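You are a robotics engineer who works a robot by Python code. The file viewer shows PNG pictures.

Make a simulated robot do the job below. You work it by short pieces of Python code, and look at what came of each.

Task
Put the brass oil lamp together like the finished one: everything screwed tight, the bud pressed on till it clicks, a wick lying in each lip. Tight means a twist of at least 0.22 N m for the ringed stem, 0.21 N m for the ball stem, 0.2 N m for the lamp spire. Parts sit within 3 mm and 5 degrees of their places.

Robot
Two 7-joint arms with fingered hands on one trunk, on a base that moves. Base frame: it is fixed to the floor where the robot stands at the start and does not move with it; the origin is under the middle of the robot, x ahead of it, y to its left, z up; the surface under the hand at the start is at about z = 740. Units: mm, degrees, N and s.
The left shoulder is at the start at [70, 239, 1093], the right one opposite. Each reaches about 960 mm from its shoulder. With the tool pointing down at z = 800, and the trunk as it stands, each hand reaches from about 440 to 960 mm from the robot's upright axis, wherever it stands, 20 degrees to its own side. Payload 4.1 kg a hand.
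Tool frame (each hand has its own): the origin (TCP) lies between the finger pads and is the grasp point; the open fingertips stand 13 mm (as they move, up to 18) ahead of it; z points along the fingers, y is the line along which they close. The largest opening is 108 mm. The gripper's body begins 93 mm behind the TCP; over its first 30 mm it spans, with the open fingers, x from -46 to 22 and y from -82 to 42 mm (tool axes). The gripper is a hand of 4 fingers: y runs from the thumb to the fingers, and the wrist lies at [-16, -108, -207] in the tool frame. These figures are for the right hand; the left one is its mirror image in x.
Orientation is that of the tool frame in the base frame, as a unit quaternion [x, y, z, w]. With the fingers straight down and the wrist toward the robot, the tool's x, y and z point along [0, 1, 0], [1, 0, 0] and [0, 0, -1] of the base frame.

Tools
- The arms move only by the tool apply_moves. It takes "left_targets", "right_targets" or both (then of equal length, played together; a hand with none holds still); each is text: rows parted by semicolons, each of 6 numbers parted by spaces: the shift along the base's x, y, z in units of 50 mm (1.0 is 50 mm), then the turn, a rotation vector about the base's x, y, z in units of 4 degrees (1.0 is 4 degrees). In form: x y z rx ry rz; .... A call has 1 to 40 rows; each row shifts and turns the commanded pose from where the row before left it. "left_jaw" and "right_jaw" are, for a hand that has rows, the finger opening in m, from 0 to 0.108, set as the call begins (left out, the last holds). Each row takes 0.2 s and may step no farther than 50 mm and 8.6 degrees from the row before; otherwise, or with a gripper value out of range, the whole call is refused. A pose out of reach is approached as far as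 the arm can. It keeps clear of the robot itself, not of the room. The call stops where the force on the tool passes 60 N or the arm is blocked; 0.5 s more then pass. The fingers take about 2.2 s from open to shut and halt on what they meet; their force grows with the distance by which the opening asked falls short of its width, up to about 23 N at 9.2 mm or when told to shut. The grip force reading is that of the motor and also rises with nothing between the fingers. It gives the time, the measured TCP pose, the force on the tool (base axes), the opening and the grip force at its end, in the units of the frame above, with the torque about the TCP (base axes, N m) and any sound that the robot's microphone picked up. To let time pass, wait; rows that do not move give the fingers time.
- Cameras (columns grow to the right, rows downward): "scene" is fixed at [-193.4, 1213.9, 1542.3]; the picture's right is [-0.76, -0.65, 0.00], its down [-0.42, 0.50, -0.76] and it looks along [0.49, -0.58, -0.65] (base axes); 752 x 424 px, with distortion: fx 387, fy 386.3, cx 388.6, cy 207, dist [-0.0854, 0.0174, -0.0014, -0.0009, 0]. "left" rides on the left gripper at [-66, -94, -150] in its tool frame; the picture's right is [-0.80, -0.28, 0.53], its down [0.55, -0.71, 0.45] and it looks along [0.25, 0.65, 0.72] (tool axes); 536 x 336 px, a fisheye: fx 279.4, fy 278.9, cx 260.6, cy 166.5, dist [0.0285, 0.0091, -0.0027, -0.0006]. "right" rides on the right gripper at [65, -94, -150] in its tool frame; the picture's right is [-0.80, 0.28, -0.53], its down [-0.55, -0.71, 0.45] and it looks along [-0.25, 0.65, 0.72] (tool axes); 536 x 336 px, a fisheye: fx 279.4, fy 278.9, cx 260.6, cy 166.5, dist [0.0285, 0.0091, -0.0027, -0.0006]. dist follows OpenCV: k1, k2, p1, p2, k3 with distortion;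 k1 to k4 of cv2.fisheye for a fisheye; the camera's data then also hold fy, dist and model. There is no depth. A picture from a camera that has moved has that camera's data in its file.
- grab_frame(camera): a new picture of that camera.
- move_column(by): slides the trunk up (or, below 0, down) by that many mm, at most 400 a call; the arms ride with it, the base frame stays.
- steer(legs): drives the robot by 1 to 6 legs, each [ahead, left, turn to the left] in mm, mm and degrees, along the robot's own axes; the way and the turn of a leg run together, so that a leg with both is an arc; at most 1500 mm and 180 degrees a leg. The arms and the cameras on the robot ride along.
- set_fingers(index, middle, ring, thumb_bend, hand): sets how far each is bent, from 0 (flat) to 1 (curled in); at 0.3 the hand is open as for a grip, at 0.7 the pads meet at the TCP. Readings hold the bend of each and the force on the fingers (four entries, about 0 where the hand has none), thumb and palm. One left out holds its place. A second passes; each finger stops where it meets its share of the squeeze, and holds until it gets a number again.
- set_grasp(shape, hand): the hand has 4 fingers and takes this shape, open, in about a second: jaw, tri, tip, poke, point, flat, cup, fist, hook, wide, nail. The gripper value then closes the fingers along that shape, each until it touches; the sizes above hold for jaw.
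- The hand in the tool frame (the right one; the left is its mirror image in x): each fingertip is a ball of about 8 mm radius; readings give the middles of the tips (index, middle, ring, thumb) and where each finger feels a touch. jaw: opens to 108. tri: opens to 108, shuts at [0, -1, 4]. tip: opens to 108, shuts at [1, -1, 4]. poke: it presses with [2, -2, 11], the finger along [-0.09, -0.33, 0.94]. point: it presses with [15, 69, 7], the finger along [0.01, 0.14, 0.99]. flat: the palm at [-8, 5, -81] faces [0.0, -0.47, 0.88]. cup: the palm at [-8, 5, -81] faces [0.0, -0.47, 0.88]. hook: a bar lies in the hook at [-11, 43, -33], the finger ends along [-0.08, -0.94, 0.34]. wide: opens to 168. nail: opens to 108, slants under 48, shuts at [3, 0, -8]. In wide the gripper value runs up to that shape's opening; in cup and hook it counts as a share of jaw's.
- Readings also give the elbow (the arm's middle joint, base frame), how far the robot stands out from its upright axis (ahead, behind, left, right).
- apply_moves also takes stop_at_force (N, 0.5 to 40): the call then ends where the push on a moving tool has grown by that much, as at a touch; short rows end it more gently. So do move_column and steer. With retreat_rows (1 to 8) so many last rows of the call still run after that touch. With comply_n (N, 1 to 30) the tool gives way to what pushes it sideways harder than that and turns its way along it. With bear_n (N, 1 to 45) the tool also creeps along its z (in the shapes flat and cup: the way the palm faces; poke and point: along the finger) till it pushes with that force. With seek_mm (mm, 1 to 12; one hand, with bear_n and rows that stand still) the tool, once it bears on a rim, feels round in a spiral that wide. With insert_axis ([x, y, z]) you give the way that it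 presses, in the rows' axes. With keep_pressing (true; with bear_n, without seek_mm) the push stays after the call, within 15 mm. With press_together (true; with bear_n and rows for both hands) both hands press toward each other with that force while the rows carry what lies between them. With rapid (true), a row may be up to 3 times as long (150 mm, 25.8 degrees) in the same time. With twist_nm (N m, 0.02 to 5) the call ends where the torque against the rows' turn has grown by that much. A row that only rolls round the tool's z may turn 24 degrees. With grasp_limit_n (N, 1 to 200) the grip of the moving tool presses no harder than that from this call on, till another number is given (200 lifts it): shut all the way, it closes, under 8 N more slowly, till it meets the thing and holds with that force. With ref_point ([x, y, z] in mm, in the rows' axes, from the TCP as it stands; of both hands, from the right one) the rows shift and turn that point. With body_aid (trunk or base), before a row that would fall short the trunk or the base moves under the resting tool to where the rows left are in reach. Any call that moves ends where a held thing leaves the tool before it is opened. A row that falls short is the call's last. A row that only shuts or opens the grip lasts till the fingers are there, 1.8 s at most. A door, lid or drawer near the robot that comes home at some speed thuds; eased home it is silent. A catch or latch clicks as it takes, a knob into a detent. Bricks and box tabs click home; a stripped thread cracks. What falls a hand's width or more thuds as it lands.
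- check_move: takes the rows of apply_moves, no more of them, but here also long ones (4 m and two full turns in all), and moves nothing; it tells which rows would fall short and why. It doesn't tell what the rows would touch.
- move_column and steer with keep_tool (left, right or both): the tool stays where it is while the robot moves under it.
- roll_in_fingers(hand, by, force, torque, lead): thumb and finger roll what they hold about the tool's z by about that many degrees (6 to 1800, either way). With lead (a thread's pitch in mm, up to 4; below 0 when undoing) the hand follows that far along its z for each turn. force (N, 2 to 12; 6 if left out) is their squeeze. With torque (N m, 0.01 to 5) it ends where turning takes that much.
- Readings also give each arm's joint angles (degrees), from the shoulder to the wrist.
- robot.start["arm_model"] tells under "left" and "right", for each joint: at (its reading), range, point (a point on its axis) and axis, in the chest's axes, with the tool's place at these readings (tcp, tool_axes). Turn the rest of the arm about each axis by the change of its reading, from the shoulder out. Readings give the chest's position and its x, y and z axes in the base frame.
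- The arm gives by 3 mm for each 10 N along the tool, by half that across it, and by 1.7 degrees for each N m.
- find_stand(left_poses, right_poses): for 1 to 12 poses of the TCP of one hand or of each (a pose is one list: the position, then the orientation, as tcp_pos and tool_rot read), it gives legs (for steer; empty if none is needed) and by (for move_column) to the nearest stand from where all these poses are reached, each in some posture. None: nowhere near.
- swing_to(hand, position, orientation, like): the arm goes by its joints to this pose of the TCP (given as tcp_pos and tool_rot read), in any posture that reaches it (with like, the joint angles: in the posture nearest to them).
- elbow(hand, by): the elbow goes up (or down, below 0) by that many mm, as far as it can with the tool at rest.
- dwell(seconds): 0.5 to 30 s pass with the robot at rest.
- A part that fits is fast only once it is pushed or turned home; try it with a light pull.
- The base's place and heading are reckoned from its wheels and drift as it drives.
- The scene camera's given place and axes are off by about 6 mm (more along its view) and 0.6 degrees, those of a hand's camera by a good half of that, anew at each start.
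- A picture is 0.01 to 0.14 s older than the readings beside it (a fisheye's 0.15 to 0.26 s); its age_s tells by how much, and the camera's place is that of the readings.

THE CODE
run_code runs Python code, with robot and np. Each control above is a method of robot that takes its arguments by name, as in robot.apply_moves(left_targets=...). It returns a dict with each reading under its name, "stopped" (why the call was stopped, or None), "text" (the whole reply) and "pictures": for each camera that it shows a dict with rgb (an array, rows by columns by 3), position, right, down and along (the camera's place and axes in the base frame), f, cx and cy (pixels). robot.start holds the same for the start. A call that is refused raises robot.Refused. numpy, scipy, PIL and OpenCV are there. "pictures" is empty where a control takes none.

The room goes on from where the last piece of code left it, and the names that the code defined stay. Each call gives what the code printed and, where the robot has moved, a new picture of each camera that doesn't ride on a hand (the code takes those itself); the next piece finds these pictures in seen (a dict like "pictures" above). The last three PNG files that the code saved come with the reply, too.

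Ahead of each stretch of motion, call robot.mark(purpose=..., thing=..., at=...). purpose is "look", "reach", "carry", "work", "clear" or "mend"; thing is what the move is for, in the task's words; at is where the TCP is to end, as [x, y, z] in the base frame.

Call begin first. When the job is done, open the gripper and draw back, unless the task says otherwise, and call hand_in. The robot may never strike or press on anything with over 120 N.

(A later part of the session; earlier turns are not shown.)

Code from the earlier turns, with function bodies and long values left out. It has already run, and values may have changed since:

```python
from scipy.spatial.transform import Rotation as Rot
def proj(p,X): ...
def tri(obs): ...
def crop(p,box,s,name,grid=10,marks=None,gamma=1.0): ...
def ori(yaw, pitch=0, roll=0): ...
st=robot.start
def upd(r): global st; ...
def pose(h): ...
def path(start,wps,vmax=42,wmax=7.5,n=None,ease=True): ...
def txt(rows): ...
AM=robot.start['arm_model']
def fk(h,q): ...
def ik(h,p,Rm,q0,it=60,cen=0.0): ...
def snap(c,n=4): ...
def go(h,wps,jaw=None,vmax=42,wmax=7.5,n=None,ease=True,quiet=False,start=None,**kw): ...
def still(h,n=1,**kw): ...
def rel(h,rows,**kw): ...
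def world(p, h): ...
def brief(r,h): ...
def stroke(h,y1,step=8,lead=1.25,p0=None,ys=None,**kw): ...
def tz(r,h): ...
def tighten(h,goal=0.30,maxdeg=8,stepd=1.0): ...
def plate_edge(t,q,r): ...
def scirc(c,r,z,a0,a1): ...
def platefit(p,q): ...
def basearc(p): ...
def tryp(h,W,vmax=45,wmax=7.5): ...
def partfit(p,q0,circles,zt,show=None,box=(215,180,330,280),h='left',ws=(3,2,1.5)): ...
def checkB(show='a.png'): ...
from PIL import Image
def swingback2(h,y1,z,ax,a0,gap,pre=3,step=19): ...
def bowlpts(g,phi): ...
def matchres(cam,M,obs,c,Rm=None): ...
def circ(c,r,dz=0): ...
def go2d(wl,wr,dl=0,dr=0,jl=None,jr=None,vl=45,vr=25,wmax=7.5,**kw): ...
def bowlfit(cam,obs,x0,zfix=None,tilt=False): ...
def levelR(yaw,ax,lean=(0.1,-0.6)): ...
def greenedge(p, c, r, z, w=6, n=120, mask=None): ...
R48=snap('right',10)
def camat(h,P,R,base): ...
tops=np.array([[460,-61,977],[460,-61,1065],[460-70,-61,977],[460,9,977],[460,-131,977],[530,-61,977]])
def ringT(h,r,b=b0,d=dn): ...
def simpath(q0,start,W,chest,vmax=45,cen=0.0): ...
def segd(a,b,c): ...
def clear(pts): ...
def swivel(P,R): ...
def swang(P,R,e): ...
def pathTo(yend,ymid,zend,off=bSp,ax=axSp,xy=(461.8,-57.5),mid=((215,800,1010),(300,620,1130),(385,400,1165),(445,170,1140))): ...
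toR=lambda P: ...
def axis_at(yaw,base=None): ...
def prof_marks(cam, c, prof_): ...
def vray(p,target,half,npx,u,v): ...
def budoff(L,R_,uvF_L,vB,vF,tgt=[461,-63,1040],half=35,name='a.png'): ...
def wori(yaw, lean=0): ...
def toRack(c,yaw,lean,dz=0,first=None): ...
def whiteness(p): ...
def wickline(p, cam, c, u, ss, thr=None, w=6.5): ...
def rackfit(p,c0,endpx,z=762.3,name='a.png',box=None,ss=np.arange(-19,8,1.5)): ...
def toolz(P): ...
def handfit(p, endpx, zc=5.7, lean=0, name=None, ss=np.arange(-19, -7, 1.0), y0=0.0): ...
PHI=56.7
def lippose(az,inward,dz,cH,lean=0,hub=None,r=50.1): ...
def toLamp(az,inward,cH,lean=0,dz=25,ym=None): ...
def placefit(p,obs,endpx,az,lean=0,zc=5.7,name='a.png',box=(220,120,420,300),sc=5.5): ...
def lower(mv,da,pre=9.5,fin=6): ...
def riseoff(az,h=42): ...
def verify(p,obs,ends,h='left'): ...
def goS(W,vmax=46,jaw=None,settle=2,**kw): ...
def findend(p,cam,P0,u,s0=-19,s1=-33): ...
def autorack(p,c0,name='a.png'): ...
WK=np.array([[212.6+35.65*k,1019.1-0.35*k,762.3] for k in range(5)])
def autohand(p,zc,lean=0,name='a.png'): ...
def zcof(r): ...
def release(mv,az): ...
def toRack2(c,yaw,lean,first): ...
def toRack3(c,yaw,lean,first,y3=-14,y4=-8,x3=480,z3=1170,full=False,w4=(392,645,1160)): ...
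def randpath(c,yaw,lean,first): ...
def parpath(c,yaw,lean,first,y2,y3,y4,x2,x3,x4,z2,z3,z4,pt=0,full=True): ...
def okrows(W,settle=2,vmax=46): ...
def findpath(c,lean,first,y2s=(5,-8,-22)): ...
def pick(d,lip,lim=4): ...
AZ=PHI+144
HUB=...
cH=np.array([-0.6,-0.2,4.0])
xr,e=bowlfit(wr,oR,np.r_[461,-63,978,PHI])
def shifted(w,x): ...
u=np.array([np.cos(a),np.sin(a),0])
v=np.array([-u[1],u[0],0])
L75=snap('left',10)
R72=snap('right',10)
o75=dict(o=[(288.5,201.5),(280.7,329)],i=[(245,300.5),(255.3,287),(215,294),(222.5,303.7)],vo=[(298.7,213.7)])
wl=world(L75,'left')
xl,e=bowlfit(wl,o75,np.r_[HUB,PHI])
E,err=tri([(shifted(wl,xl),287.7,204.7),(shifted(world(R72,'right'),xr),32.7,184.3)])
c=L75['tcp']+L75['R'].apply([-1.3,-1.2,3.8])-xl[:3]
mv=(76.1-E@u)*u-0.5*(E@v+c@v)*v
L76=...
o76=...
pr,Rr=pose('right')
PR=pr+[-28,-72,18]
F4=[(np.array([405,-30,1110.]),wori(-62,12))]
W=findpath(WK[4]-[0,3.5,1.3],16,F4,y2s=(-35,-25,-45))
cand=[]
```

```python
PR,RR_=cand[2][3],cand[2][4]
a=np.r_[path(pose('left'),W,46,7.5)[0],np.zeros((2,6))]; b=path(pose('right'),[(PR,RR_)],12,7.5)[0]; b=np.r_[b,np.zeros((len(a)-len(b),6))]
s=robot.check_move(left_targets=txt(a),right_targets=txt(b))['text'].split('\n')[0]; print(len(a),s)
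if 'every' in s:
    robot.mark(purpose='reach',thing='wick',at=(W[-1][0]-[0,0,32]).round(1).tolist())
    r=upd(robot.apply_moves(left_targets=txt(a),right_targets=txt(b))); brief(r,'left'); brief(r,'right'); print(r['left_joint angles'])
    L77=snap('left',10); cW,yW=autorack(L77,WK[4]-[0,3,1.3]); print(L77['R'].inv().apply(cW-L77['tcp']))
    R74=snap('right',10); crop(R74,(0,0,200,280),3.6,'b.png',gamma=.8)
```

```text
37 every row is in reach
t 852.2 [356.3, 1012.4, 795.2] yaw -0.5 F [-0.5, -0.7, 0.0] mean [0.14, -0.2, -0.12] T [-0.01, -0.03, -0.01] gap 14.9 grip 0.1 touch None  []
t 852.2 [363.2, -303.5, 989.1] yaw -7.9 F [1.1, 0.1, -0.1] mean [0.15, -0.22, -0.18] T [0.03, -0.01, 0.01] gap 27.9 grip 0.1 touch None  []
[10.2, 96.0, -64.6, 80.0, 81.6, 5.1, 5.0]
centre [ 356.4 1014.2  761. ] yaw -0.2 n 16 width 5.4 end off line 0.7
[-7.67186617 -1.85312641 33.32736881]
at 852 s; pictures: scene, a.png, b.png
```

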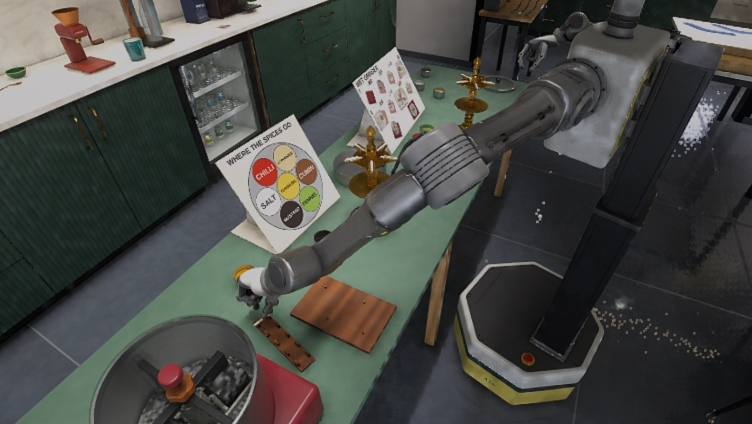

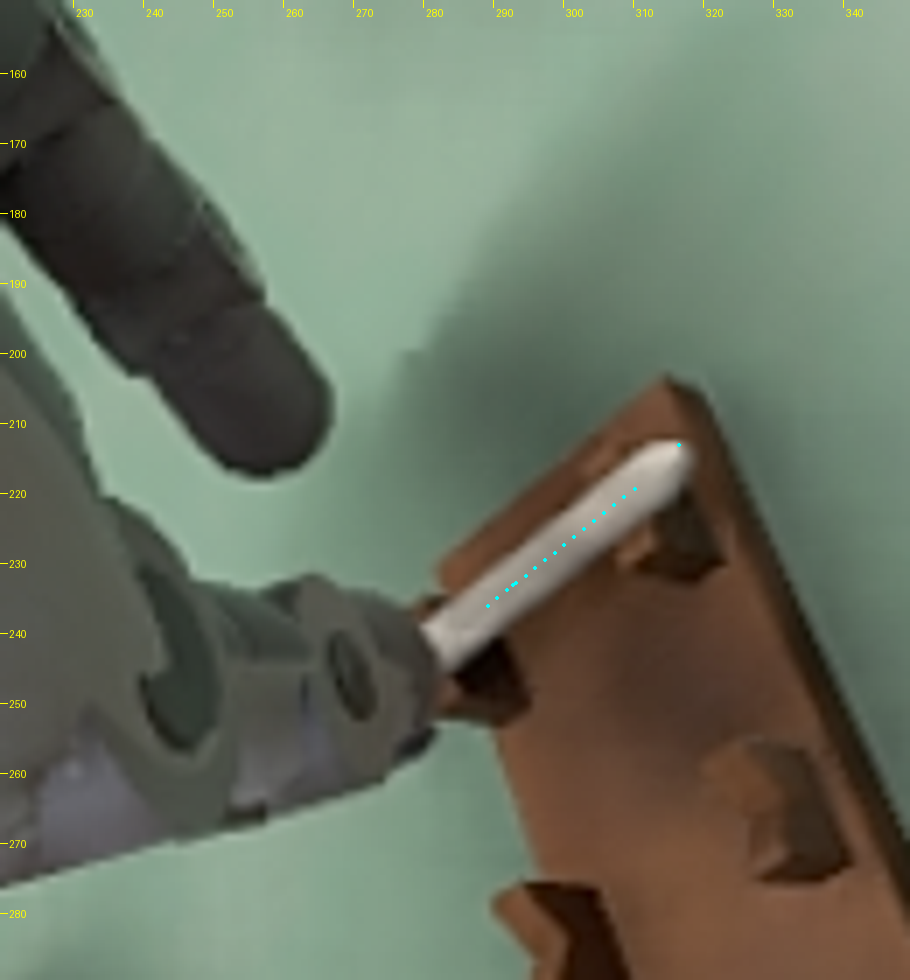

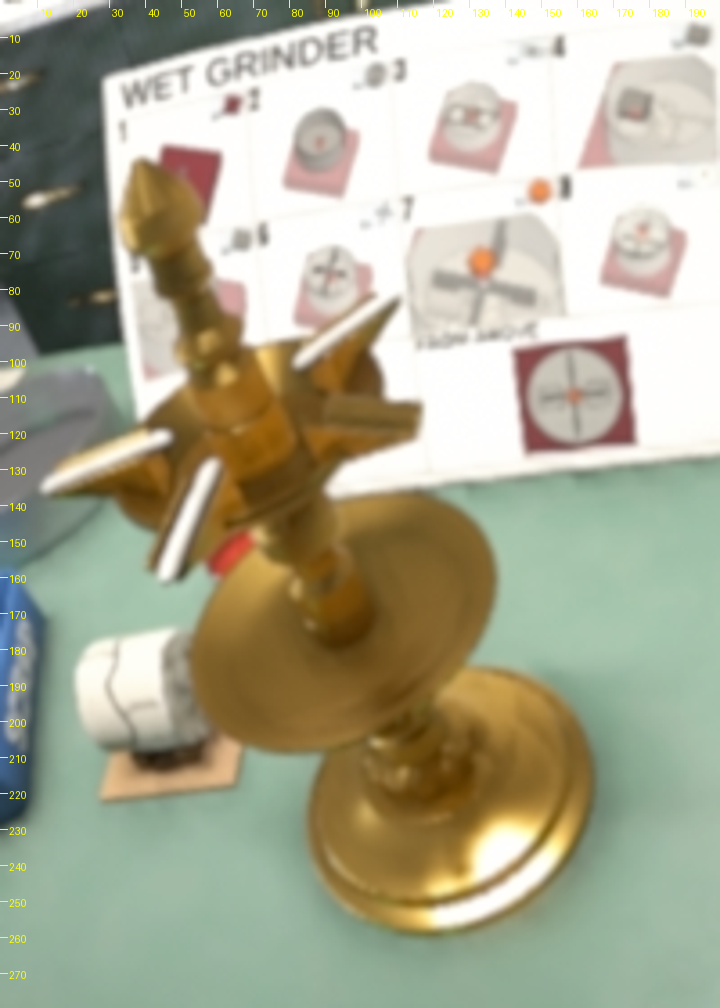

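```python
AZ=PHI+216; p,R=pose('left'); PG=np.array([356.0,1013.6,760.2])-R.apply([0,-1,3.3]); print(PG-p)
print(tryp('left',[(PG,R)],7))
r=go('left',[(PG,R)],vmax=7,quiet=True,stop_at_force=3); brief(r,'left')
if not r['stopped']:
    r=still('left',5,left_jaw=0.0,grasp_limit_n=4); brief(r,'left'); zc=zcof(r)
    if 1.5<zc<5.0:
        robot.mark(purpose='carry',thing='wick',at=lippose(AZ,True,8,cH,16)[0].round().tolist())
        r=rel('left',[(0,0,2),(0,0,5),(0,0,8),(0,0,10),(0,0,6)]); brief(r,'left')
    L78=snap('left',10); cH5,dH,e=autohand(L78,zcof(r),16)
```

```text
[  0.50894581   0.28200791 -31.77619833]
7 rows: every row is in reach
t 854.3 [356.2, 1012.2, 763.4] yaw -0.5 F [0.4, 0.9, 0.9] mean None T [0.02, 0.04, 0.02] gap 15.1 grip 0.0 touch [None, None, None, [-3.2, -19.7, 13.3]]  []
t 856.2 [357.7, 1012.4, 762.2] yaw -0.5 F [-0.6, -1.5, 0.6] mean [-0.3, -0.17, 0.78] T [0.0, 0.02, 0.01] gap 2.5 grip 2.8 touch [[-0.5, 2.8, 2.7], None, None, [-0.8, -3.5, 3.8]]  []
t 857.6 [357.1, 1012.9, 794.0] yaw -0.5 F [-0.4, -1.2, 0.4] mean None T [0.01, 0.03, 0.0] gap 2.5 grip 2.5 touch [[-0.9, 2.8, 2.1], None, None, [-1.3, -1.3, 2.8]]  []
Traceback (most recent call last):
  File "code211", line 9, in <module>
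    L78=snap('left',10); cH5,dH,e=autohand(L78,zcof(r),16)
                                  ~~~~~~~~^^^^^^^^^^^^^^^^
  File "code188", line 12, in autohand
    v=np.cross(n,u); b=np.mean([(onp(a)-c0)@v for a in L[:,1:3]]); e=findend(p,cam,c0+b*v,u); print('end px',e.round(1))
                                                       ~^^^^^^^
IndexError: too many indices for array: array is 1-dimensional, but 2 were indexed
at 858 s; pictures: scene
```

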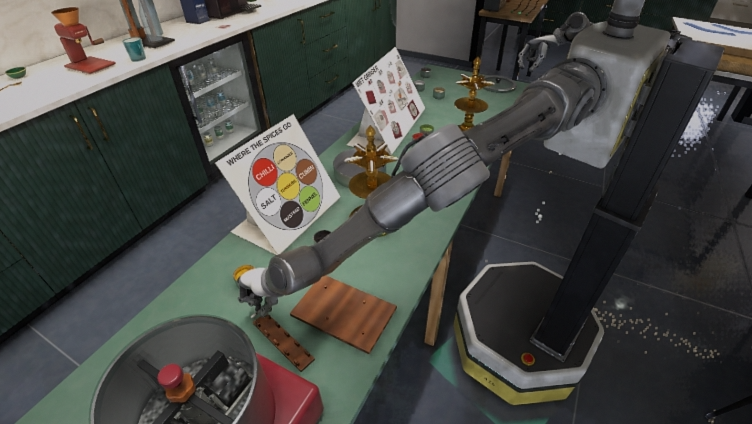

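```python
crop(L78,(225,180,325,260),9,'a.png',gamma=.7,grid=5)
cH=np.array([-0.3,0.5,2.8])
def toLast(ym,x3=485,z3=1175,x4=395):
    P,R,yaw=lippose(AZ,True,20,cH,16); p,_=pose('left')
    return [(p+[2,-18,80],wori(0,16)),(np.array([.5*p[0]+160,860,1020.]),wori(ym*.3,16)),(np.array([x4,640,1165.]),wori(ym*.7,16)),(np.array([x3,380,z3],float),wori(ym,16)),(np.array([485,150,1160.]),wori(ym*.6,16)),(np.array([470,-45,1135.]),wori(yaw,16)),(P+[0,-20,85],R),(P+[0,-8,40],R),(P,R)]
for ym in(0,-10,-20): print(ym,tryp('left',toLast(ym),47))
print(st['left_elbow'],toLast(0)[-1][0])
```

```text
0 37 rows: left hand would fall short: row 4, 10, 11, 12, 13, 14, 15, 16, 17, 18, 19, 20, 21, 22, 23, 24, 25, 26, 27, 28, 29, 30, 31, 32, 33 (row 4: the arm can'
-10 37 rows: left hand would fall short: row 10, 11, 12, 13, 14, 15, 16, 17, 18, 19, 20, 21, 22, 23, 24, 25, 26, 27, 28, 29, 30, 31, 32, 33 (row 10: joint 2, 5 at 
-20 37 rows: left hand would fall short: row 11, 12, 13, 14, 15, 16, 17, 18, 19, 20, 21, 22, 23, 24, 25, 26, 27, 28, 29, 30, 31, 32, 33 (row 11: joint 2 at its end
[40.3, 802.0, 1220.2] [ 464.01629003 -109.34903376  999.54060616]
at 858 s; pictures: scene, a.png
```

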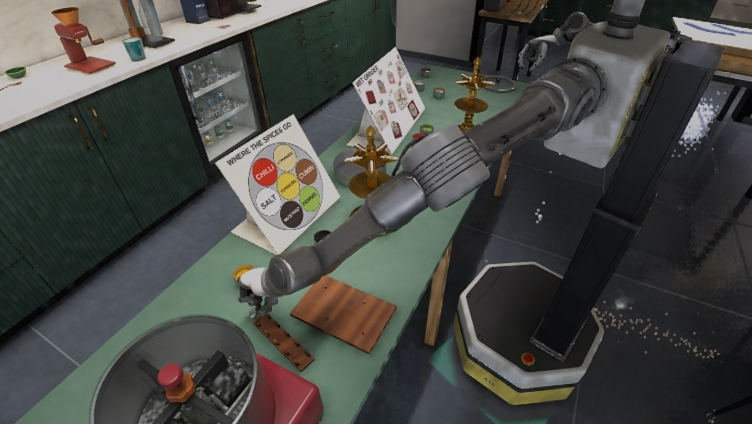

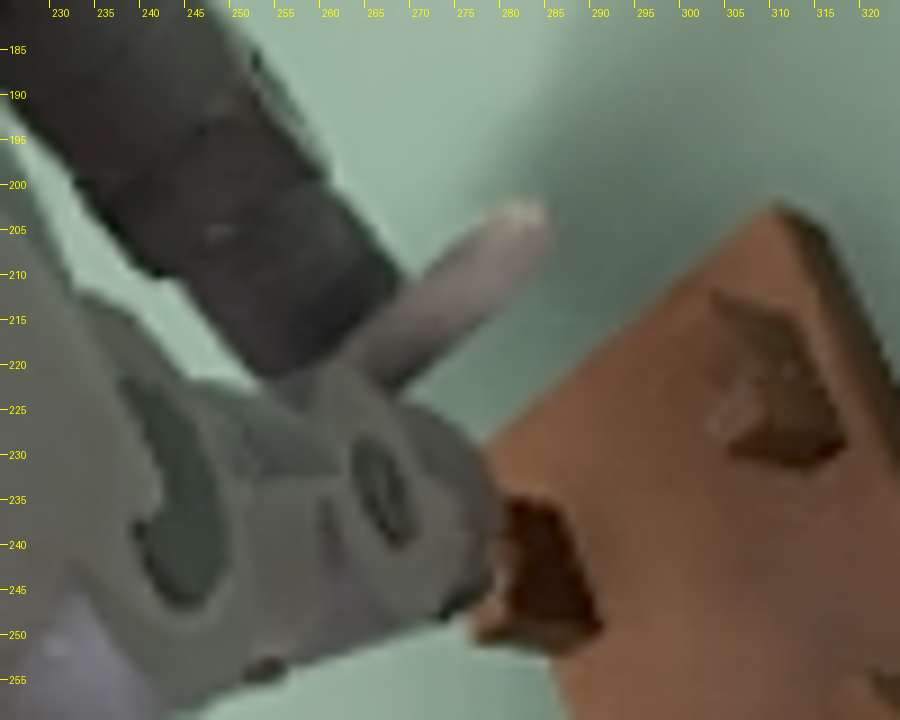

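```python
cH=np.array([1.6,0.4,2.6])
def toLast2(ym,x2,y2,z2,x4,z4,x3,z3):
    P,R,yaw=lippose(AZ,True,20,cH,16); p,_=pose('left')
    return [(p+[2,-18,80],wori(ym*.1,16)),(np.array([x2,y2,z2],float),wori(ym*.5,16)),(np.array([x4,640,z4],float),wori(ym*.9,16)),(np.array([x3,380,z3],float),wori(ym,16)),(np.array([.5*x3+240,150,1160.]),wori(ym*.6,16)),(np.array([470,-45,1135.]),wori(yaw,16)),(P+[0,-20,85],R),(P+[0,-8,40],R),(P,R)]
found=[]
for ym in(-20,-35,0,15):
  for x2,y2,z2 in((340,860,1020),(400,870,1040),(300,850,990)):
    for x4,z4,x3,z3 in((395,1150,485,1165),(450,1150,520,1160),(490,1160,550,1160),(340,1140,450,1165)):
        W=toLast2(ym,x2,y2,z2,x4,z4,x3,z3)
        if okrows(W,vmax=47): found.append(W); print(ym,x2,x4,len(path(pose('left'),W,47,7.5)[0]))
print(len(found))
```

```text
-20 340 450 38
1
at 858 s; pictures: scene
```

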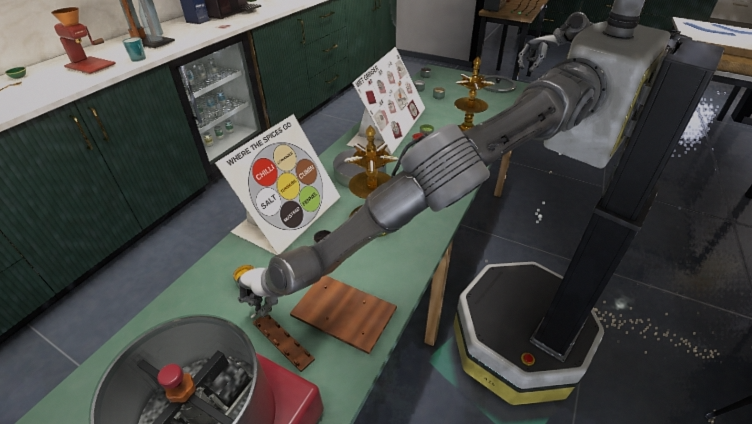

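```python
r=goS(found[0],vmax=47)
if r:
    L79=snap('left',10); R75=snap('right',10)
    crop(L79,(170,150,370,336),5.5,'a.png',gamma=.8); crop(R75,(0,30,160,180),6.5,'b.png',gamma=.8)
```

```text
t 864.1 [516.9, 343.6, 1162.2] yaw -19.9 F [-0.2, -0.3, -0.2] mean None T [-0.01, -0.02, 0.0] gap 2.4 grip 3.5 touch [[-0.6, 3.6, 2.8], None, None, [-0.8, -1.5, 2.4]]  ['left hand out of reach, approached as far as the arm can: row 23 (row 23: joint 1, 2 at its end (1 is at the shoulder); short by 16.0 mm and 1.0 degrees)']
40 [-66.3, 146.2, 82.8, 127.8, 67.5, -67.1, 66.9] [231.7, 650.2, 1400.4]
at 864 s; pictures: scene, a.png, b.png
```

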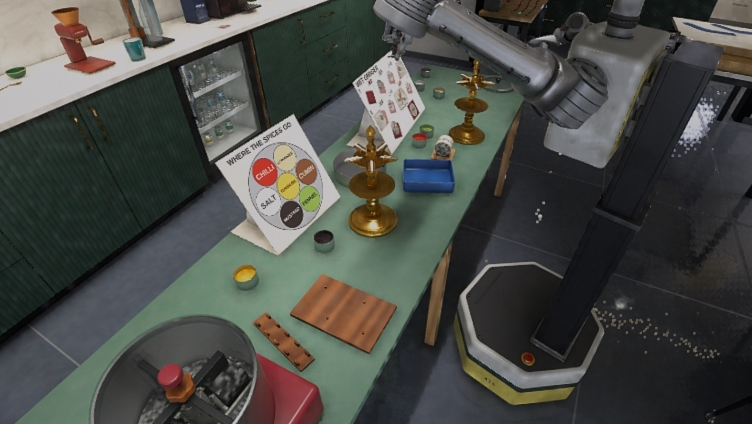

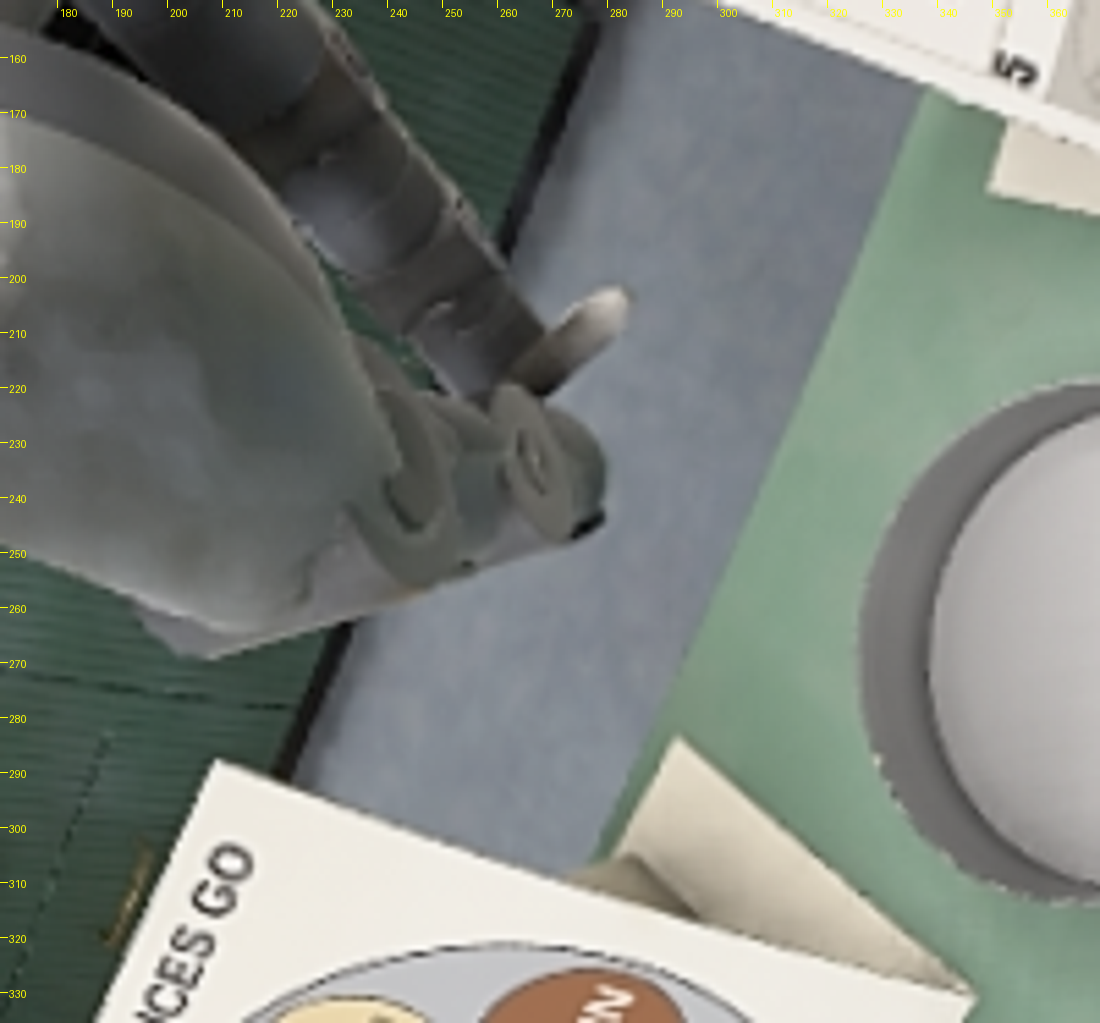

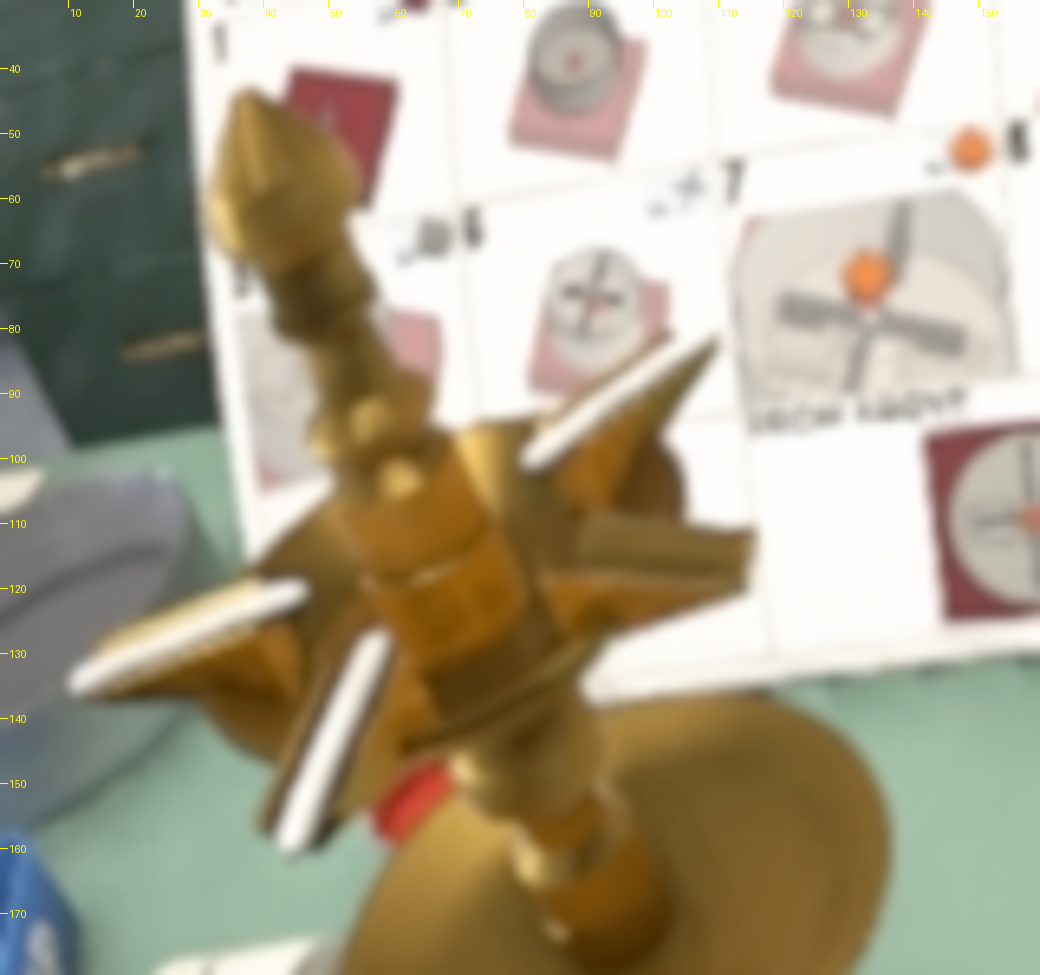

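```python
chest=np.array(st['chest position'],float); q=np.array(st['left_joint angles'],float); x0,R0f,pts,ax=fk('left',q); rg=np.array(AM['left']['range'],float)
def nullwalk(q,sgn,n=400):
    q=q.copy(); prev=None; out=[]
    for k in range(n):
        x,R,pts,ax=fk('left',q); J=np.r_[np.cross(ax,x-pts).T/300,ax.T]; nv=np.linalg.svd(J)[2][-1]
        if prev is None:
            e2=fk('left',q+nv)[2][3]; nv*=np.sign(e2[2]-pts[3][2])*sgn
        elif nv@prev<0: nv=-nv
        prev=nv; e=np.r_[(x0-x)/300,Rot.from_matrix(R0f@R.T).as_rotvec()]
        q=q+nv*1.0+np.degrees(np.linalg.pinv(J)@e); out.append((q.copy(),pts+chest))
    return out
o=nullwalk(q,-1)
for qq,pp in o[::20]: print(qq.round(),pp[3].round(),round(clear(pp)),'OK' if ((qq>=rg[:,0]-1)&(qq<=rg[:,1]+1)).all() else 'limit')
```

```text
[-67. 146.  83. 128.  67. -67.  67.] [ 229.  647. 1401.] 346 OK
[-79. 147.  97. 128.  65. -75.  64.] [ 245.  657. 1361.] 322 limit
[-90. 149. 110. 128.  62. -83.  60.] [ 260.  660. 1318.] 291 limit
[-101.  154.  123.  128.   59.  -91.   56.] [ 276.  655. 1269.] 252 limit
[-110.  160.  135.  128.   54. -100.   51.] [ 291.  639. 1215.] 201 limit
[-117.  169.  145.  127.   48. -109.   44.] [ 304.  608. 1160.] 145 limit
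[-122.  179.  154.  126.   40. -118.   35.] [ 313.  564. 1110.] 106 limit
[-125.  189.  160.  125.   30. -124.   25.] [ 318.  511. 1073.] 106 limit
[-126.  198.  166.  123.   19. -128.   14.] [ 317.  456. 1049.] 106 limit
[-125.  207.  172.  121.    7. -130.    2.] [ 314.  402. 1036.] 141 limit
[-124.  215.  178.  118.   -5. -129.  -10.] [ 308.  350. 1034.] 187 limit
[-122.  223.  186.  116.  -16. -127.  -22.] [ 299.  299. 1041.] 236 limit
[-118.  231.  194.  113.  -27. -123.  -33.] [ 287.  251. 1056.] 285 limit
[-113.  238.  205.  111.  -37. -117.  -42.] [ 274.  208. 1078.] 328 limit
[-105.  244.  217.  110.  -45. -111.  -50.] [ 259.  171. 1107.] 363 limit
[ -96.  248.  230.  108.  -52. -105.  -55.] [ 245.  143. 1137.] 379 limit
[-86. 251. 244. 107. -57. -99. -60.] [ 231.  122. 1169.] 383 limit
[-75. 252. 258. 107. -62. -93. -63.] [ 218.  107. 1200.] 383 limit
[-63. 252. 272. 106. -67. -87. -66.] [ 206.   98. 1232.] 383 limit
[-52. 251. 287. 106. -72. -81. -69.] [ 192.   92. 1266.] 383 limit
at 864 s; pictures: none, as the robot has not moved
```

```python
p0,Rc=pose('left')
def swingsim(P,R,seed):
    q1,e1,e2,pts=ik('left',P-chest,R.as_matrix(),seed,it=120)
    if e1>1 or e2>1: return None
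    dev=0; zmin=1e9; cl=1e9; tilt=0; X=[]
    for s in np.linspace(0,1,31):
        x,Rm,pp,_=fk('left',q+(q1-q)*s); x=x+chest; X.append(x); dev=max(dev,segd(p0,P,x)); zmin=min(zmin,x[2]); cl=min(cl,clear(pp+chest)); tilt=max(tilt,np.degrees(np.arccos(-Rm[2,2])))
    return q1,dev,zmin,cl,tilt,np.array(X),pts[3]+chest
for P in [(500,300,1180),(500,400,1180),(480,480,1180),(450,560,1180),(420,620,1180),(490,150,1170)]:
  for seed in ([113,68,-97,128,67,-67,67],[90,60,-70,128,60,-85,55],[60,85,-45,125,65,-70,60],[130,75,-120,128,70,-55,70]):
    s=swingsim(np.array(P,float),wori(-15,16),seed)
    if s: print(P,s[0].round(),'dev %.0f zmin %.0f clear %.0f tilt %.0f'%s[1:5],s[6].round(),s[5][15].round())
```

```text
(500, 300, 1180) [117.  64. -96. 135.  69. -75.  80.] dev 311 zmin 1166 clear 291 tilt 25 [ 278.  618. 1434.] [ 483.  625. 1223.]
(500, 300, 1180) [ 93.  60. -67. 135.  66. -95.  73.] dev 334 zmin 1166 clear 258 tilt 26 [ 325.  630. 1329.] [ 462.  657. 1227.]
(500, 300, 1180) [  85.   56.  -56.  134.   64. -103.   69.] dev 349 zmin 1160 clear 223 tilt 26 [ 344.  621. 1280.] [ 453.  673. 1225.]
(500, 300, 1180) [ 133.   62. -116.  135.   70.  -62.   84.] dev 299 zmin 1166 clear 289 tilt 24 [ 243.  587. 1497.] [ 500.  597. 1212.]
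(500, 400, 1180) [114.  80. -98. 138.  67. -70.  68.] dev 253 zmin 1166 clear 309 tilt 27 [ 212.  694. 1410.] [ 469.  640. 1238.]
(500, 400, 1180) [ 87.  76. -64. 138.  67. -86.  62.] dev 261 zmin 1166 clear 296 tilt 28 [ 249.  709. 1324.] [ 456.  649. 1248.]
(500, 400, 1180) [ 77.  71. -50. 138.  66. -94.  59.] dev 272 zmin 1166 clear 271 tilt 28 [ 268.  705. 1278.] [ 449.  658. 1249.]
(500, 400, 1180) [ 133.   77. -121.  138.   67.  -59.   72.] dev 248 zmin 1166 clear 301 tilt 27 [ 189.  670. 1464.] [ 481.  629. 1223.]
(480, 480, 1180) [113.  93. -99. 141.  68. -66.  57.] dev 186 zmin 1166 clear 322 tilt 31 [ 140.  742. 1386.] [ 454.  649. 1254.]
(480, 480, 1180) [ 82.  91. -62. 141.  70. -77.  54.] dev 175 zmin 1166 clear 321 tilt 30 [ 162.  755. 1329.] [ 454.  633. 1260.]
(480, 480, 1180) [ 69.  87. -45. 140.  70. -84.  52.] dev 177 zmin 1166 clear 308 tilt 30 [ 179.  757. 1292.] [ 451.  632. 1262.]
(480, 480, 1180) [ 134.   91. -124.  140.   67.  -59.   60.] dev 191 zmin 1166 clear 312 tilt 30 [ 126.  726. 1425.] [ 459.  656. 1242.]
(450, 560, 1180) [ 114.  107. -101.  142.   72.  -63.   44.] dev 141 zmin 1166 clear 328 tilt 35 [  58.  770. 1358.] [ 440.  661. 1276.]
(450, 560, 1180) [ 68. 106. -50. 141.  75. -66.  43.] dev 97 zmin 1166 clear 328 tilt 32 [  64.  775. 1339.] [ 458.  605. 1262.]
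(450, 560, 1180) [ 59. 105. -41. 140.  75. -67.  42.] dev 91 zmin 1166 clear 328 tilt 31 [  66.  777. 1333.] [ 461.  596. 1260.]
(450, 560, 1180) [ 137.  106. -126.  141.   70.  -61.   44.] dev 161 zmin 1166 clear 326 tilt 36 [  55.  767. 1367.] [ 431.  687. 1277.]
(420, 620, 1180) [ 119.  117. -106.  141.   76.  -62.   31.] dev 135 zmin 1166 clear 338 tilt 39 [  -3.  779. 1327.] [ 423.  678. 1301.]
(420, 620, 1180) [ 56. 120. -46. 140.  81. -51.  33.] dev 75 zmin 1166 clear 338 tilt 33 [ -19.  758. 1381.] [ 467.  576. 1245.]
(420, 620, 1180) [ 52. 121. -42. 140.  81. -50.  33.] dev 71 zmin 1166 clear 338 tilt 32 [ -20.  755. 1386.] [ 469.  569. 1241.]
(420, 620, 1180) [ 139.  118. -125.  140.   75.  -66.   30.] dev 164 zmin 1166 clear 338 tilt 41 [   2.  783. 1311.] [ 404.  709. 1315.]
(490, 150, 1170) [120.  41. -92. 125.  73. -80.  91.] dev 329 zmin 1166 clear 240 tilt 25 [ 338.  476. 1449.] [ 514.  614. 1203.]
(490, 150, 1170) [ 100.   37.  -70.  124.   65. -102.   84.] dev 364 zmin 1143 clear 181 tilt 23 [ 390.  484. 1332.] [ 486.  671. 1191.]
(490, 150, 1170) [  93.   33.  -63.  123.   61. -109.   80.] dev 380 zmin 1129 clear 148 tilt 24 [ 401.  475. 1288.] [ 475.  692. 1184.]
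(490, 150, 1170) [ 134.   40. -108.  125.   77.  -65.   95.] dev 310 zmin 1164 clear 253 tilt 31 [ 289.  445. 1514.] [ 532.  568. 1206.]
at 864 s; pictures: none, as the robot has not moved
```

```python
robot.mark(purpose='mend',thing='wick',at=[483,468,1180])
Rs=wori(-15,16)
try:
    r=upd(robot.swing_to(hand='left',position=[483,468,1180],orientation=Rs.as_quat().tolist(),like=[82,89,-62,141,70,-78,55])); brief(r,'left'); print(r['left_joint angles'],r['left_elbow'])
    P,R,yaw=lippose(AZ,True,20,cH,16)
    WE=[(np.array([490,300,1175.]),wori(-12,16)),(np.array([485,130,1160.]),wori(-6,16)),(np.array([470,-45,1135.]),wori(yaw,16)),(P+[0,-20,85],R),(P+[0,-8,40],R),(P,R)]
    print(tryp('left',WE,42), tryp('left',WE+[(P-[0,0,14],R)],42))
except robot.Refused as e: print('refused',e)
L80=snap('left',6); crop(L80,(225,180,325,260),9,'a.png',gamma=.7,grid=5)
```

```text
refused it found no way there; nothing moved
at 864 s; pictures: scene, a.png
```

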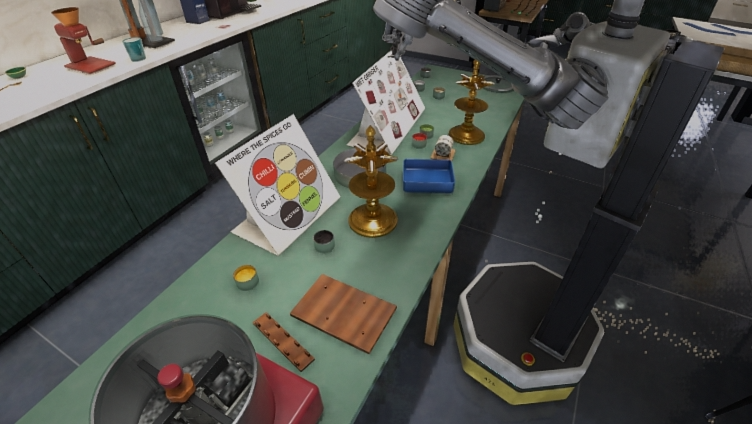

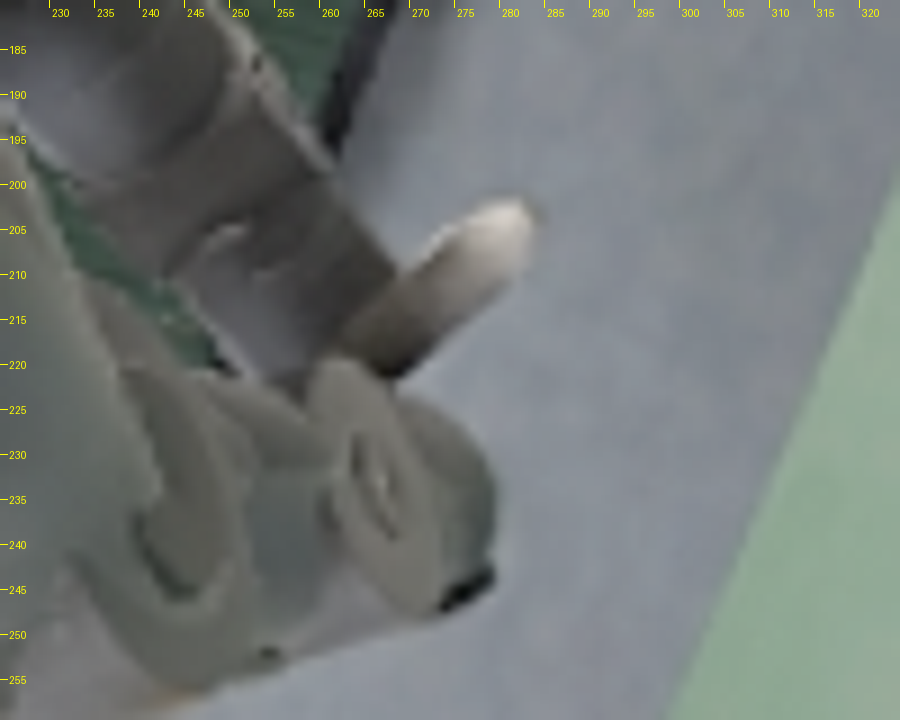

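```python
q=np.array(st['left_joint angles'],float); p0,R0=pose('left'); chest=np.array(st['chest position'],float)
print(q,p0,chest,st['chest axes'], st['trunk travel left (down, up)'])
print(fk('left',q)[0]+chest)
rg=np.array(AM['left']['range'],float)
res=[]
rng=np.random.default_rng(0)
seeds=[[110,70,-95,128,67,-67,60],[60,70,-50,130,70,-80,50],[30,60,-10,130,70,-80,40],[0,50,30,120,70,-80,20],[90,30,-70,120,70,-70,60]]
for k in range(900):
    P=np.array([rng.uniform(430,600),rng.uniform(100,680),rng.uniform(1130,1260)]); yaw=rng.uniform(-45,10); sd=np.array(seeds[k%5],float)
    s=swingsim(P,wori(yaw,16),sd)
    if s is None: continue
    m=np.minimum(s[0]-rg[:,0],rg[:,1]-s[0]).min()
    if s[0][1]>104: continue
    res.append((s[1],P,yaw,s[0],s[2],s[3],s[4],m))
res.sort(key=lambda t:t[0])
for r_ in res[:25]: print(round(r_[0]),r_[1].round(),round(r_[2]),r_[3].round(),'zmin',round(r_[4]),'cl',round(r_[5]),'tilt',round(r_[6]),'marg',round(r_[7]))
```

```text
[-66.3 146.2  82.8 127.8  67.5 -67.1  66.9] [ 516.9  343.6 1162.2] [ -60.8  179.2 1205.4] [[1.0, -0.0041, -0.0022], [0.0041, 1.0, 0.0013], [0.0022, -0.0013, 1.0]] [-711.0, 229.0]
[ 514.49497847  342.29243331 1165.76655428]
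code216:7: RuntimeWarning: invalid value encountered in arccos
  x,Rm,pp,_=fk('left',q+(q1-q)*s); x=x+chest; X.append(x); dev=max(dev,segd(p0,P,x)); zmin=min(zmin,x[2]); cl=min(cl,clear(pp+chest)); tilt=max(tilt,np.degrees(np.arccos(-Rm[2,2])))
71 [ 461.  614. 1247.] -3 [ 48.  96. -16. 130.  79. -89.  40.] zmin 1166 cl 346 tilt 31 marg 14
79 [ 438.  570. 1248.] -4 [ 67. 101. -34. 137.  82. -86.  48.] zmin 1166 cl 346 tilt 31 marg 7
80 [ 455.  664. 1246.] 0 [ 33.  92.   3. 125.  75. -95.  34.] zmin 1166 cl 346 tilt 31 marg 19
80 [ 460.  542. 1241.] -38 [ 60. 103. -30. 130.  98. -64.  11.] zmin 1166 cl 346 tilt 30 marg 14
81 [ 433.  601. 1258.] 8 [  52.   90.  -11.  134.   77. -107.   52.] zmin 1166 cl 346 tilt 31 marg 8
87 [ 444.  583. 1232.] -32 [ 31.  84.  12. 130.  89. -90.  13.] zmin 1166 cl 341 tilt 29 marg 14
94 [ 451.  642. 1219.] 0 [  33.   82.    5.  130.   70. -103.   37.] zmin 1166 cl 325 tilt 32 marg 12
98 [ 436.  645. 1190.] -6 [ 17.  85.  15. 133.  72. -93.  32.] zmin 1166 cl 329 tilt 30 marg 11
99 [ 441.  584. 1180.] -27 [ 22.  82.  13. 136.  80. -87.  18.] zmin 1166 cl 312 tilt 29 marg 8
99 [ 486.  641. 1242.] -24 [ 36.  83.   6. 120.  82. -91.  10.] zmin 1166 cl 338 tilt 31 marg 24
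100 [ 513.  616. 1251.] -25 [ 81. 102. -56. 119.  92. -65.  12.] zmin 1166 cl 346 tilt 32 marg 25
100 [ 535.  677. 1253.] -20 [ 80. 101. -57. 110.  91. -66.   9.] zmin 1166 cl 346 tilt 32 marg 34
101 [ 532.  671. 1222.] -34 [ 75. 103. -57. 109. 102. -58. -10.] zmin 1166 cl 346 tilt 32 marg 35
101 [ 497.  675. 1250.] -37 [ 35.  83.   9. 109.  92. -89. -10.] zmin 1166 cl 344 tilt 31 marg 26
102 [ 515.  607. 1222.] -19 [ 60.  98. -36. 123.  82. -70.  23.] zmin 1166 cl 346 tilt 31 marg 21
102 [ 454.  636. 1194.] 5 [  32.   83.   -0.  133.   66. -102.   44.] zmin 1166 cl 310 tilt 31 marg 11
103 [ 452.  597. 1202.] -15 [ 31.  82.   6. 134.  75. -95.  28.] zmin 1166 cl 315 tilt 30 marg 10
103 [ 497.  616. 1160.] -11 [ 51. 102. -39. 130.  71. -65.  38.] zmin 1160 cl 299 tilt 31 marg 14
105 [ 432.  555. 1180.] -39 [ 22.  81.  15. 137.  87. -84.   9.] zmin 1166 cl 309 tilt 29 marg 7
105 [ 476.  677. 1205.] 4 [ 31.  87.  -0. 125.  67. -95.  36.] zmin 1166 cl 326 tilt 32 marg 19
105 [ 454.  593. 1183.] -34 [ 23.  80.  14. 131.  84. -86.   7.] zmin 1166 cl 309 tilt 30 marg 13
109 [ 474.  605. 1172.] -18 [ 26.  84.   2. 131.  73. -85.  24.] zmin 1166 cl 300 tilt 30 marg 13
110 [ 492.  664. 1202.] -37 [ 26.  82.  12. 115.  89. -85.  -9.] zmin 1166 cl 329 tilt 31 marg 29
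112 [ 491.  616. 1243.] -24 [ 41.  82.   1. 122.  81. -92.  14.] zmin 1166 cl 329 tilt 31 marg 22
112 [ 455.  605. 1196.] 8 [  41.   84.  -10.  135.   66. -105.   52.] zmin 1166 cl 306 tilt 31 marg 9
at 864 s; pictures: none, as the robot has not moved
```

```python
for lo in range(100,680,60):
    rr=[r_ for r_ in res if lo<=r_[1][1]<lo+60 and r_[7]>8]
    for r_ in rr[:3]: print(lo,round(r_[0]),r_[1].round(),round(r_[2]),r_[3].round(),'zmin',round(r_[4]),'cl',round(r_[5]),'tilt',round(r_[6]),'marg',round(r_[7]))
for P,yaw,sd in [((490,600,1195),-18,[40,85,-10,128,78,-85,25]),((490,570,1200),-20,[45,88,-15,128,78,-85,25]),((500,540,1210),-22,[50,88,-20,128,78,-85,25]),((490,590,1200),-20,[30,78,5,128,78,-95,25])]:
    s=swingsim(np.array(P,float),wori(yaw,16),np.array(sd,float)); print(P,s[0].round(),np.round(s[1:5]),s[6].round()); print(s[5][::5].round())
```

```text
100 301 [ 432.  159. 1204.] -29 [121.  49. -86. 135.  75. -76.  83.] zmin 1166 cl 280 tilt 23 marg 9
100 313 [ 441.  140. 1163.] -21 [119.  42. -89. 132.  72. -82.  93.] zmin 1163 cl 244 tilt 24 marg 12
100 314 [ 474.  156. 1153.] -31 [114.  47. -90. 132.  65. -73.  81.] zmin 1153 cl 244 tilt 23 marg 12
160 293 [ 437.  213. 1253.] -36 [123.  62. -84. 136.  82. -70.  66.] zmin 1166 cl 328 tilt 24 marg 8
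160 306 [ 484.  209. 1217.] -34 [118.  58. -88. 131.  74. -68.  66.] zmin 1166 cl 295 tilt 24 marg 13
160 313 [ 435.  172. 1217.] -9 [126.  45. -86. 131.  84. -88.  96.] zmin 1166 cl 277 tilt 25 marg 13
220 312 [ 538.  256. 1135.] -44 [105.  64. -93. 129.  62. -54.  53.] zmin 1135 cl 252 tilt 26 marg 15
220 313 [ 486.  242. 1224.] -19 [120.  59. -89. 131.  77. -78.  77.] zmin 1166 cl 301 tilt 24 marg 13
220 314 [ 507.  271. 1178.] -20 [114.  61. -92. 133.  68. -74.  76.] zmin 1166 cl 281 tilt 25 marg 11
280 299 [ 510.  310. 1198.] -43 [112.  74. -90. 133.  75. -55.  45.] zmin 1166 cl 309 tilt 27 marg 11
280 304 [ 531.  336. 1170.] -44 [108.  76. -93. 132.  71. -51.  41.] zmin 1166 cl 290 tilt 27 marg 12
280 309 [ 527.  336. 1142.] -34 [106.  74. -95. 134.  62. -58.  56.] zmin 1142 cl 272 tilt 27 marg 10
340 246 [ 479.  383. 1256.] -21 [121.  81. -89. 136.  82. -72.  58.] zmin 1166 cl 346 tilt 27 marg 8
340 262 [ 526.  381. 1247.] -40 [115.  82. -90. 128.  87. -57.  31.] zmin 1166 cl 344 tilt 28 marg 16
340 286 [ 489.  350. 1256.] -14 [121.  73. -90. 133.  81. -78.  68.] zmin 1166 cl 344 tilt 26 marg 11
400 205 [ 481.  458. 1237.] -38 [ 57.  71. -12. 132.  82. -95.  23.] zmin 1166 cl 268 tilt 29 marg 12
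400 213 [ 524.  444. 1240.] -37 [114.  89. -91. 128.  87. -57.  26.] zmin 1166 cl 346 tilt 29 marg 16
400 213 [ 507.  460. 1242.] -6 [ 93.  82. -63. 132.  75. -90.  59.] zmin 1166 cl 342 tilt 29 marg 12
460 154 [ 468.  507. 1236.] -31 [ 51.  77.  -7. 133.  83. -95.  24.] zmin 1166 cl 300 tilt 30 marg 11
460 156 [ 463.  513. 1254.] -14 [  60.   78.  -15.  134.   78. -104.   42.] zmin 1166 cl 309 tilt 30 marg 10
460 159 [ 469.  512. 1241.] -20 [  55.   77.  -12.  134.   78. -100.   35.] zmin 1166 cl 298 tilt 30 marg 10
520 80 [ 460.  542. 1241.] -38 [ 60. 103. -30. 130.  98. -64.  11.] zmin 1166 cl 346 tilt 30 marg 14
520 114 [ 479.  546. 1259.] -16 [ 70.  94. -35. 130.  83. -83.  36.] zmin 1166 cl 346 tilt 31 marg 14
520 117 [ 514.  577. 1153.] -35 [ 51.  99. -37. 127.  84. -55.  10.] zmin 1153 cl 292 tilt 30 marg 17
580 71 [ 461.  614. 1247.] -3 [ 48.  96. -16. 130.  79. -89.  40.] zmin 1166 cl 346 tilt 31 marg 14
580 81 [ 433.  601. 1258.] 8 [  52.   90.  -11.  134.   77. -107.   52.] zmin 1166 cl 346 tilt 31 marg 8
580 87 [ 444.  583. 1232.] -32 [ 31.  84.  12. 130.  89. -90.  13.] zmin 1166 cl 341 tilt 29 marg 14
640 80 [ 455.  664. 1246.] 0 [ 33.  92.   3. 125.  75. -95.  34.] zmin 1166 cl 346 tilt 31 marg 19
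640 94 [ 451.  642. 1219.] 0 [  33.   82.    5.  130.   70. -103.   37.] zmin 1166 cl 325 tilt 32 marg 12
640 98 [ 436.  645. 1190.] -6 [ 17.  85.  15. 133.  72. -93.  32.] zmin 1166 cl 329 tilt 30 marg 11
(490, 600, 1195) [ 36.  88.  -7. 128.  75. -83.  25.] [ 107. 1166.  316.   30.] [ 121.  785. 1233.]
[[ 514.  342. 1166.]
 [ 518.  459. 1232.]
 [ 495.  562. 1278.]
 [ 465.  637. 1286.]
 [ 452.  671. 1261.]
 [ 463.  658. 1224.]
 [ 490.  600. 1195.]]
(490, 570, 1200) [ 43.  88. -13. 130.  76. -82.  28.] [ 117. 1166.  317.   30.] [ 133.  780. 1246.]
[[ 514.  342. 1166.]
 [ 516.  459. 1233.]
 [ 491.  561. 1278.]
 [ 462.  632. 1284.]
 [ 451.  659. 1259.]
 [ 464.  637. 1224.]
 [ 490.  570. 1200.]]
(500, 540, 1210) [ 52.  85. -20. 130.  76. -84.  30.] [ 143. 1166.  312.   30.] [ 162.  770. 1250.]
[[ 514.  342. 1166.]
 [ 516.  466. 1239.]
 [ 488.  572. 1286.]
 [ 459.  641. 1289.]
 [ 453.  659. 1260.]
 [ 473.  622. 1226.]
 [ 500.  540. 1210.]]
(490, 590, 1200) [ 37.  78.  -1. 128.  73. -93.  22.] [ 135. 1166.  292.   31.] [ 158.  772. 1186.]
[[ 514.  342. 1166.]
 [ 516.  472. 1245.]
 [ 484.  584. 1294.]
 [ 449.  662. 1297.]
 [ 437.  691. 1264.]
 [ 455.  666. 1223.]
 [ 490.  590. 1200.]]
at 864 s; pictures: none, as the robot has not moved
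```

```python
robot.mark(purpose='mend',thing='wick',at=[490,575,1200])
done=False
for P,yaw,sd in [((490,575,1200),-20,[42,86,-10,130,76,-84,26]),((490,610,1200),-20,[34,84,-3,126,75,-85,22]),((490,640,1220),-20,[34,84,3,121,80,-88,15])]:
    s=swingsim(np.array(P,float),wori(yaw,16),np.array(sd,float))
    try:
        r=upd(robot.swing_to(hand='left',position=list(map(float,P)),orientation=wori(yaw,16).as_quat().tolist(),like=s[0].round(1).tolist())); done=True
        brief(r,'left'); print(P,r['left_joint angles'],r['left_elbow'],r['left_touch'],r['left_finger_gap']); break
    except robot.Refused as e: print(P,'refused',str(e)[:300])
```

```text
t 868.1 [490.2, 577.1, 1199.0] yaw -20.9 F [-0.4, 0.6, -0.1] mean None T [-0.01, 0.0, 0.02] gap 4.6 grip 3.0 touch [[-0.9, 2.5, 1.7], None, None, [-1.6, -2.2, 0.6]]  []
(490, 575, 1200) [41.5, 87.4, -10.2, 130.2, 76.6, -83.9, 27.5] [134.8, 783.5, 1237.6] [[-0.9, 2.5, 1.7], None, None, [-1.6, -2.2, 0.6]] 4.6
at 868 s; pictures: scene
```

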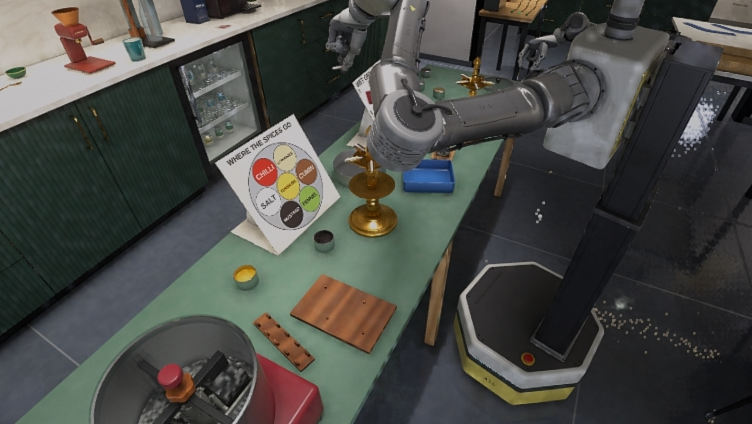

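```python
print(cH,AZ)
P,R,yaw=lippose(AZ,True,20,cH,16); print(P,yaw)
WE=[((495,330,1180),wori(-12,16)),((485,130,1160),wori(-6,16)),((470,-45,1135),R),(P+[0,-20,85],R),(P+[0,-8,40],R),(P,R)]
print(tryp('left',WE,46))
```

```text
[1.6 0.4 2.6] 272.7
[ 464.21148552 -111.1148186   998.83074518] 2.7000000000000455
22 rows: every row is in reach
at 868 s; pictures: scene
```

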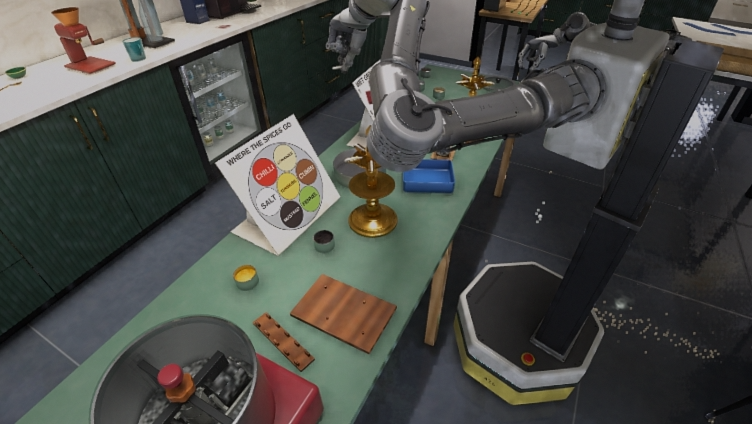

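```python
L81=snap('left')
a=crop(L80,(220,140,340,240),5,'a.png'); b=crop(L81,(220,140,340,240),5,'b.png')
im=Image.new('RGB',(a.width*2,a.height)); im.paste(a,(0,0)); im.paste(b,(a.width,0)); im.save('ab.png')
print(st['left_fingertips'],st['left_finger forces'])
```

```text
[[-2.3, 7.9, 4.3], [8.5, -3.3, -58.1], [27.0, -5.6, -66.2], [-0.8, -9.2, 2.2]] [2.4, 0.0, 0.0, 0.0, 2.5, 0.0]
at 868 s; pictures: a.png, b.png, ab.png
```

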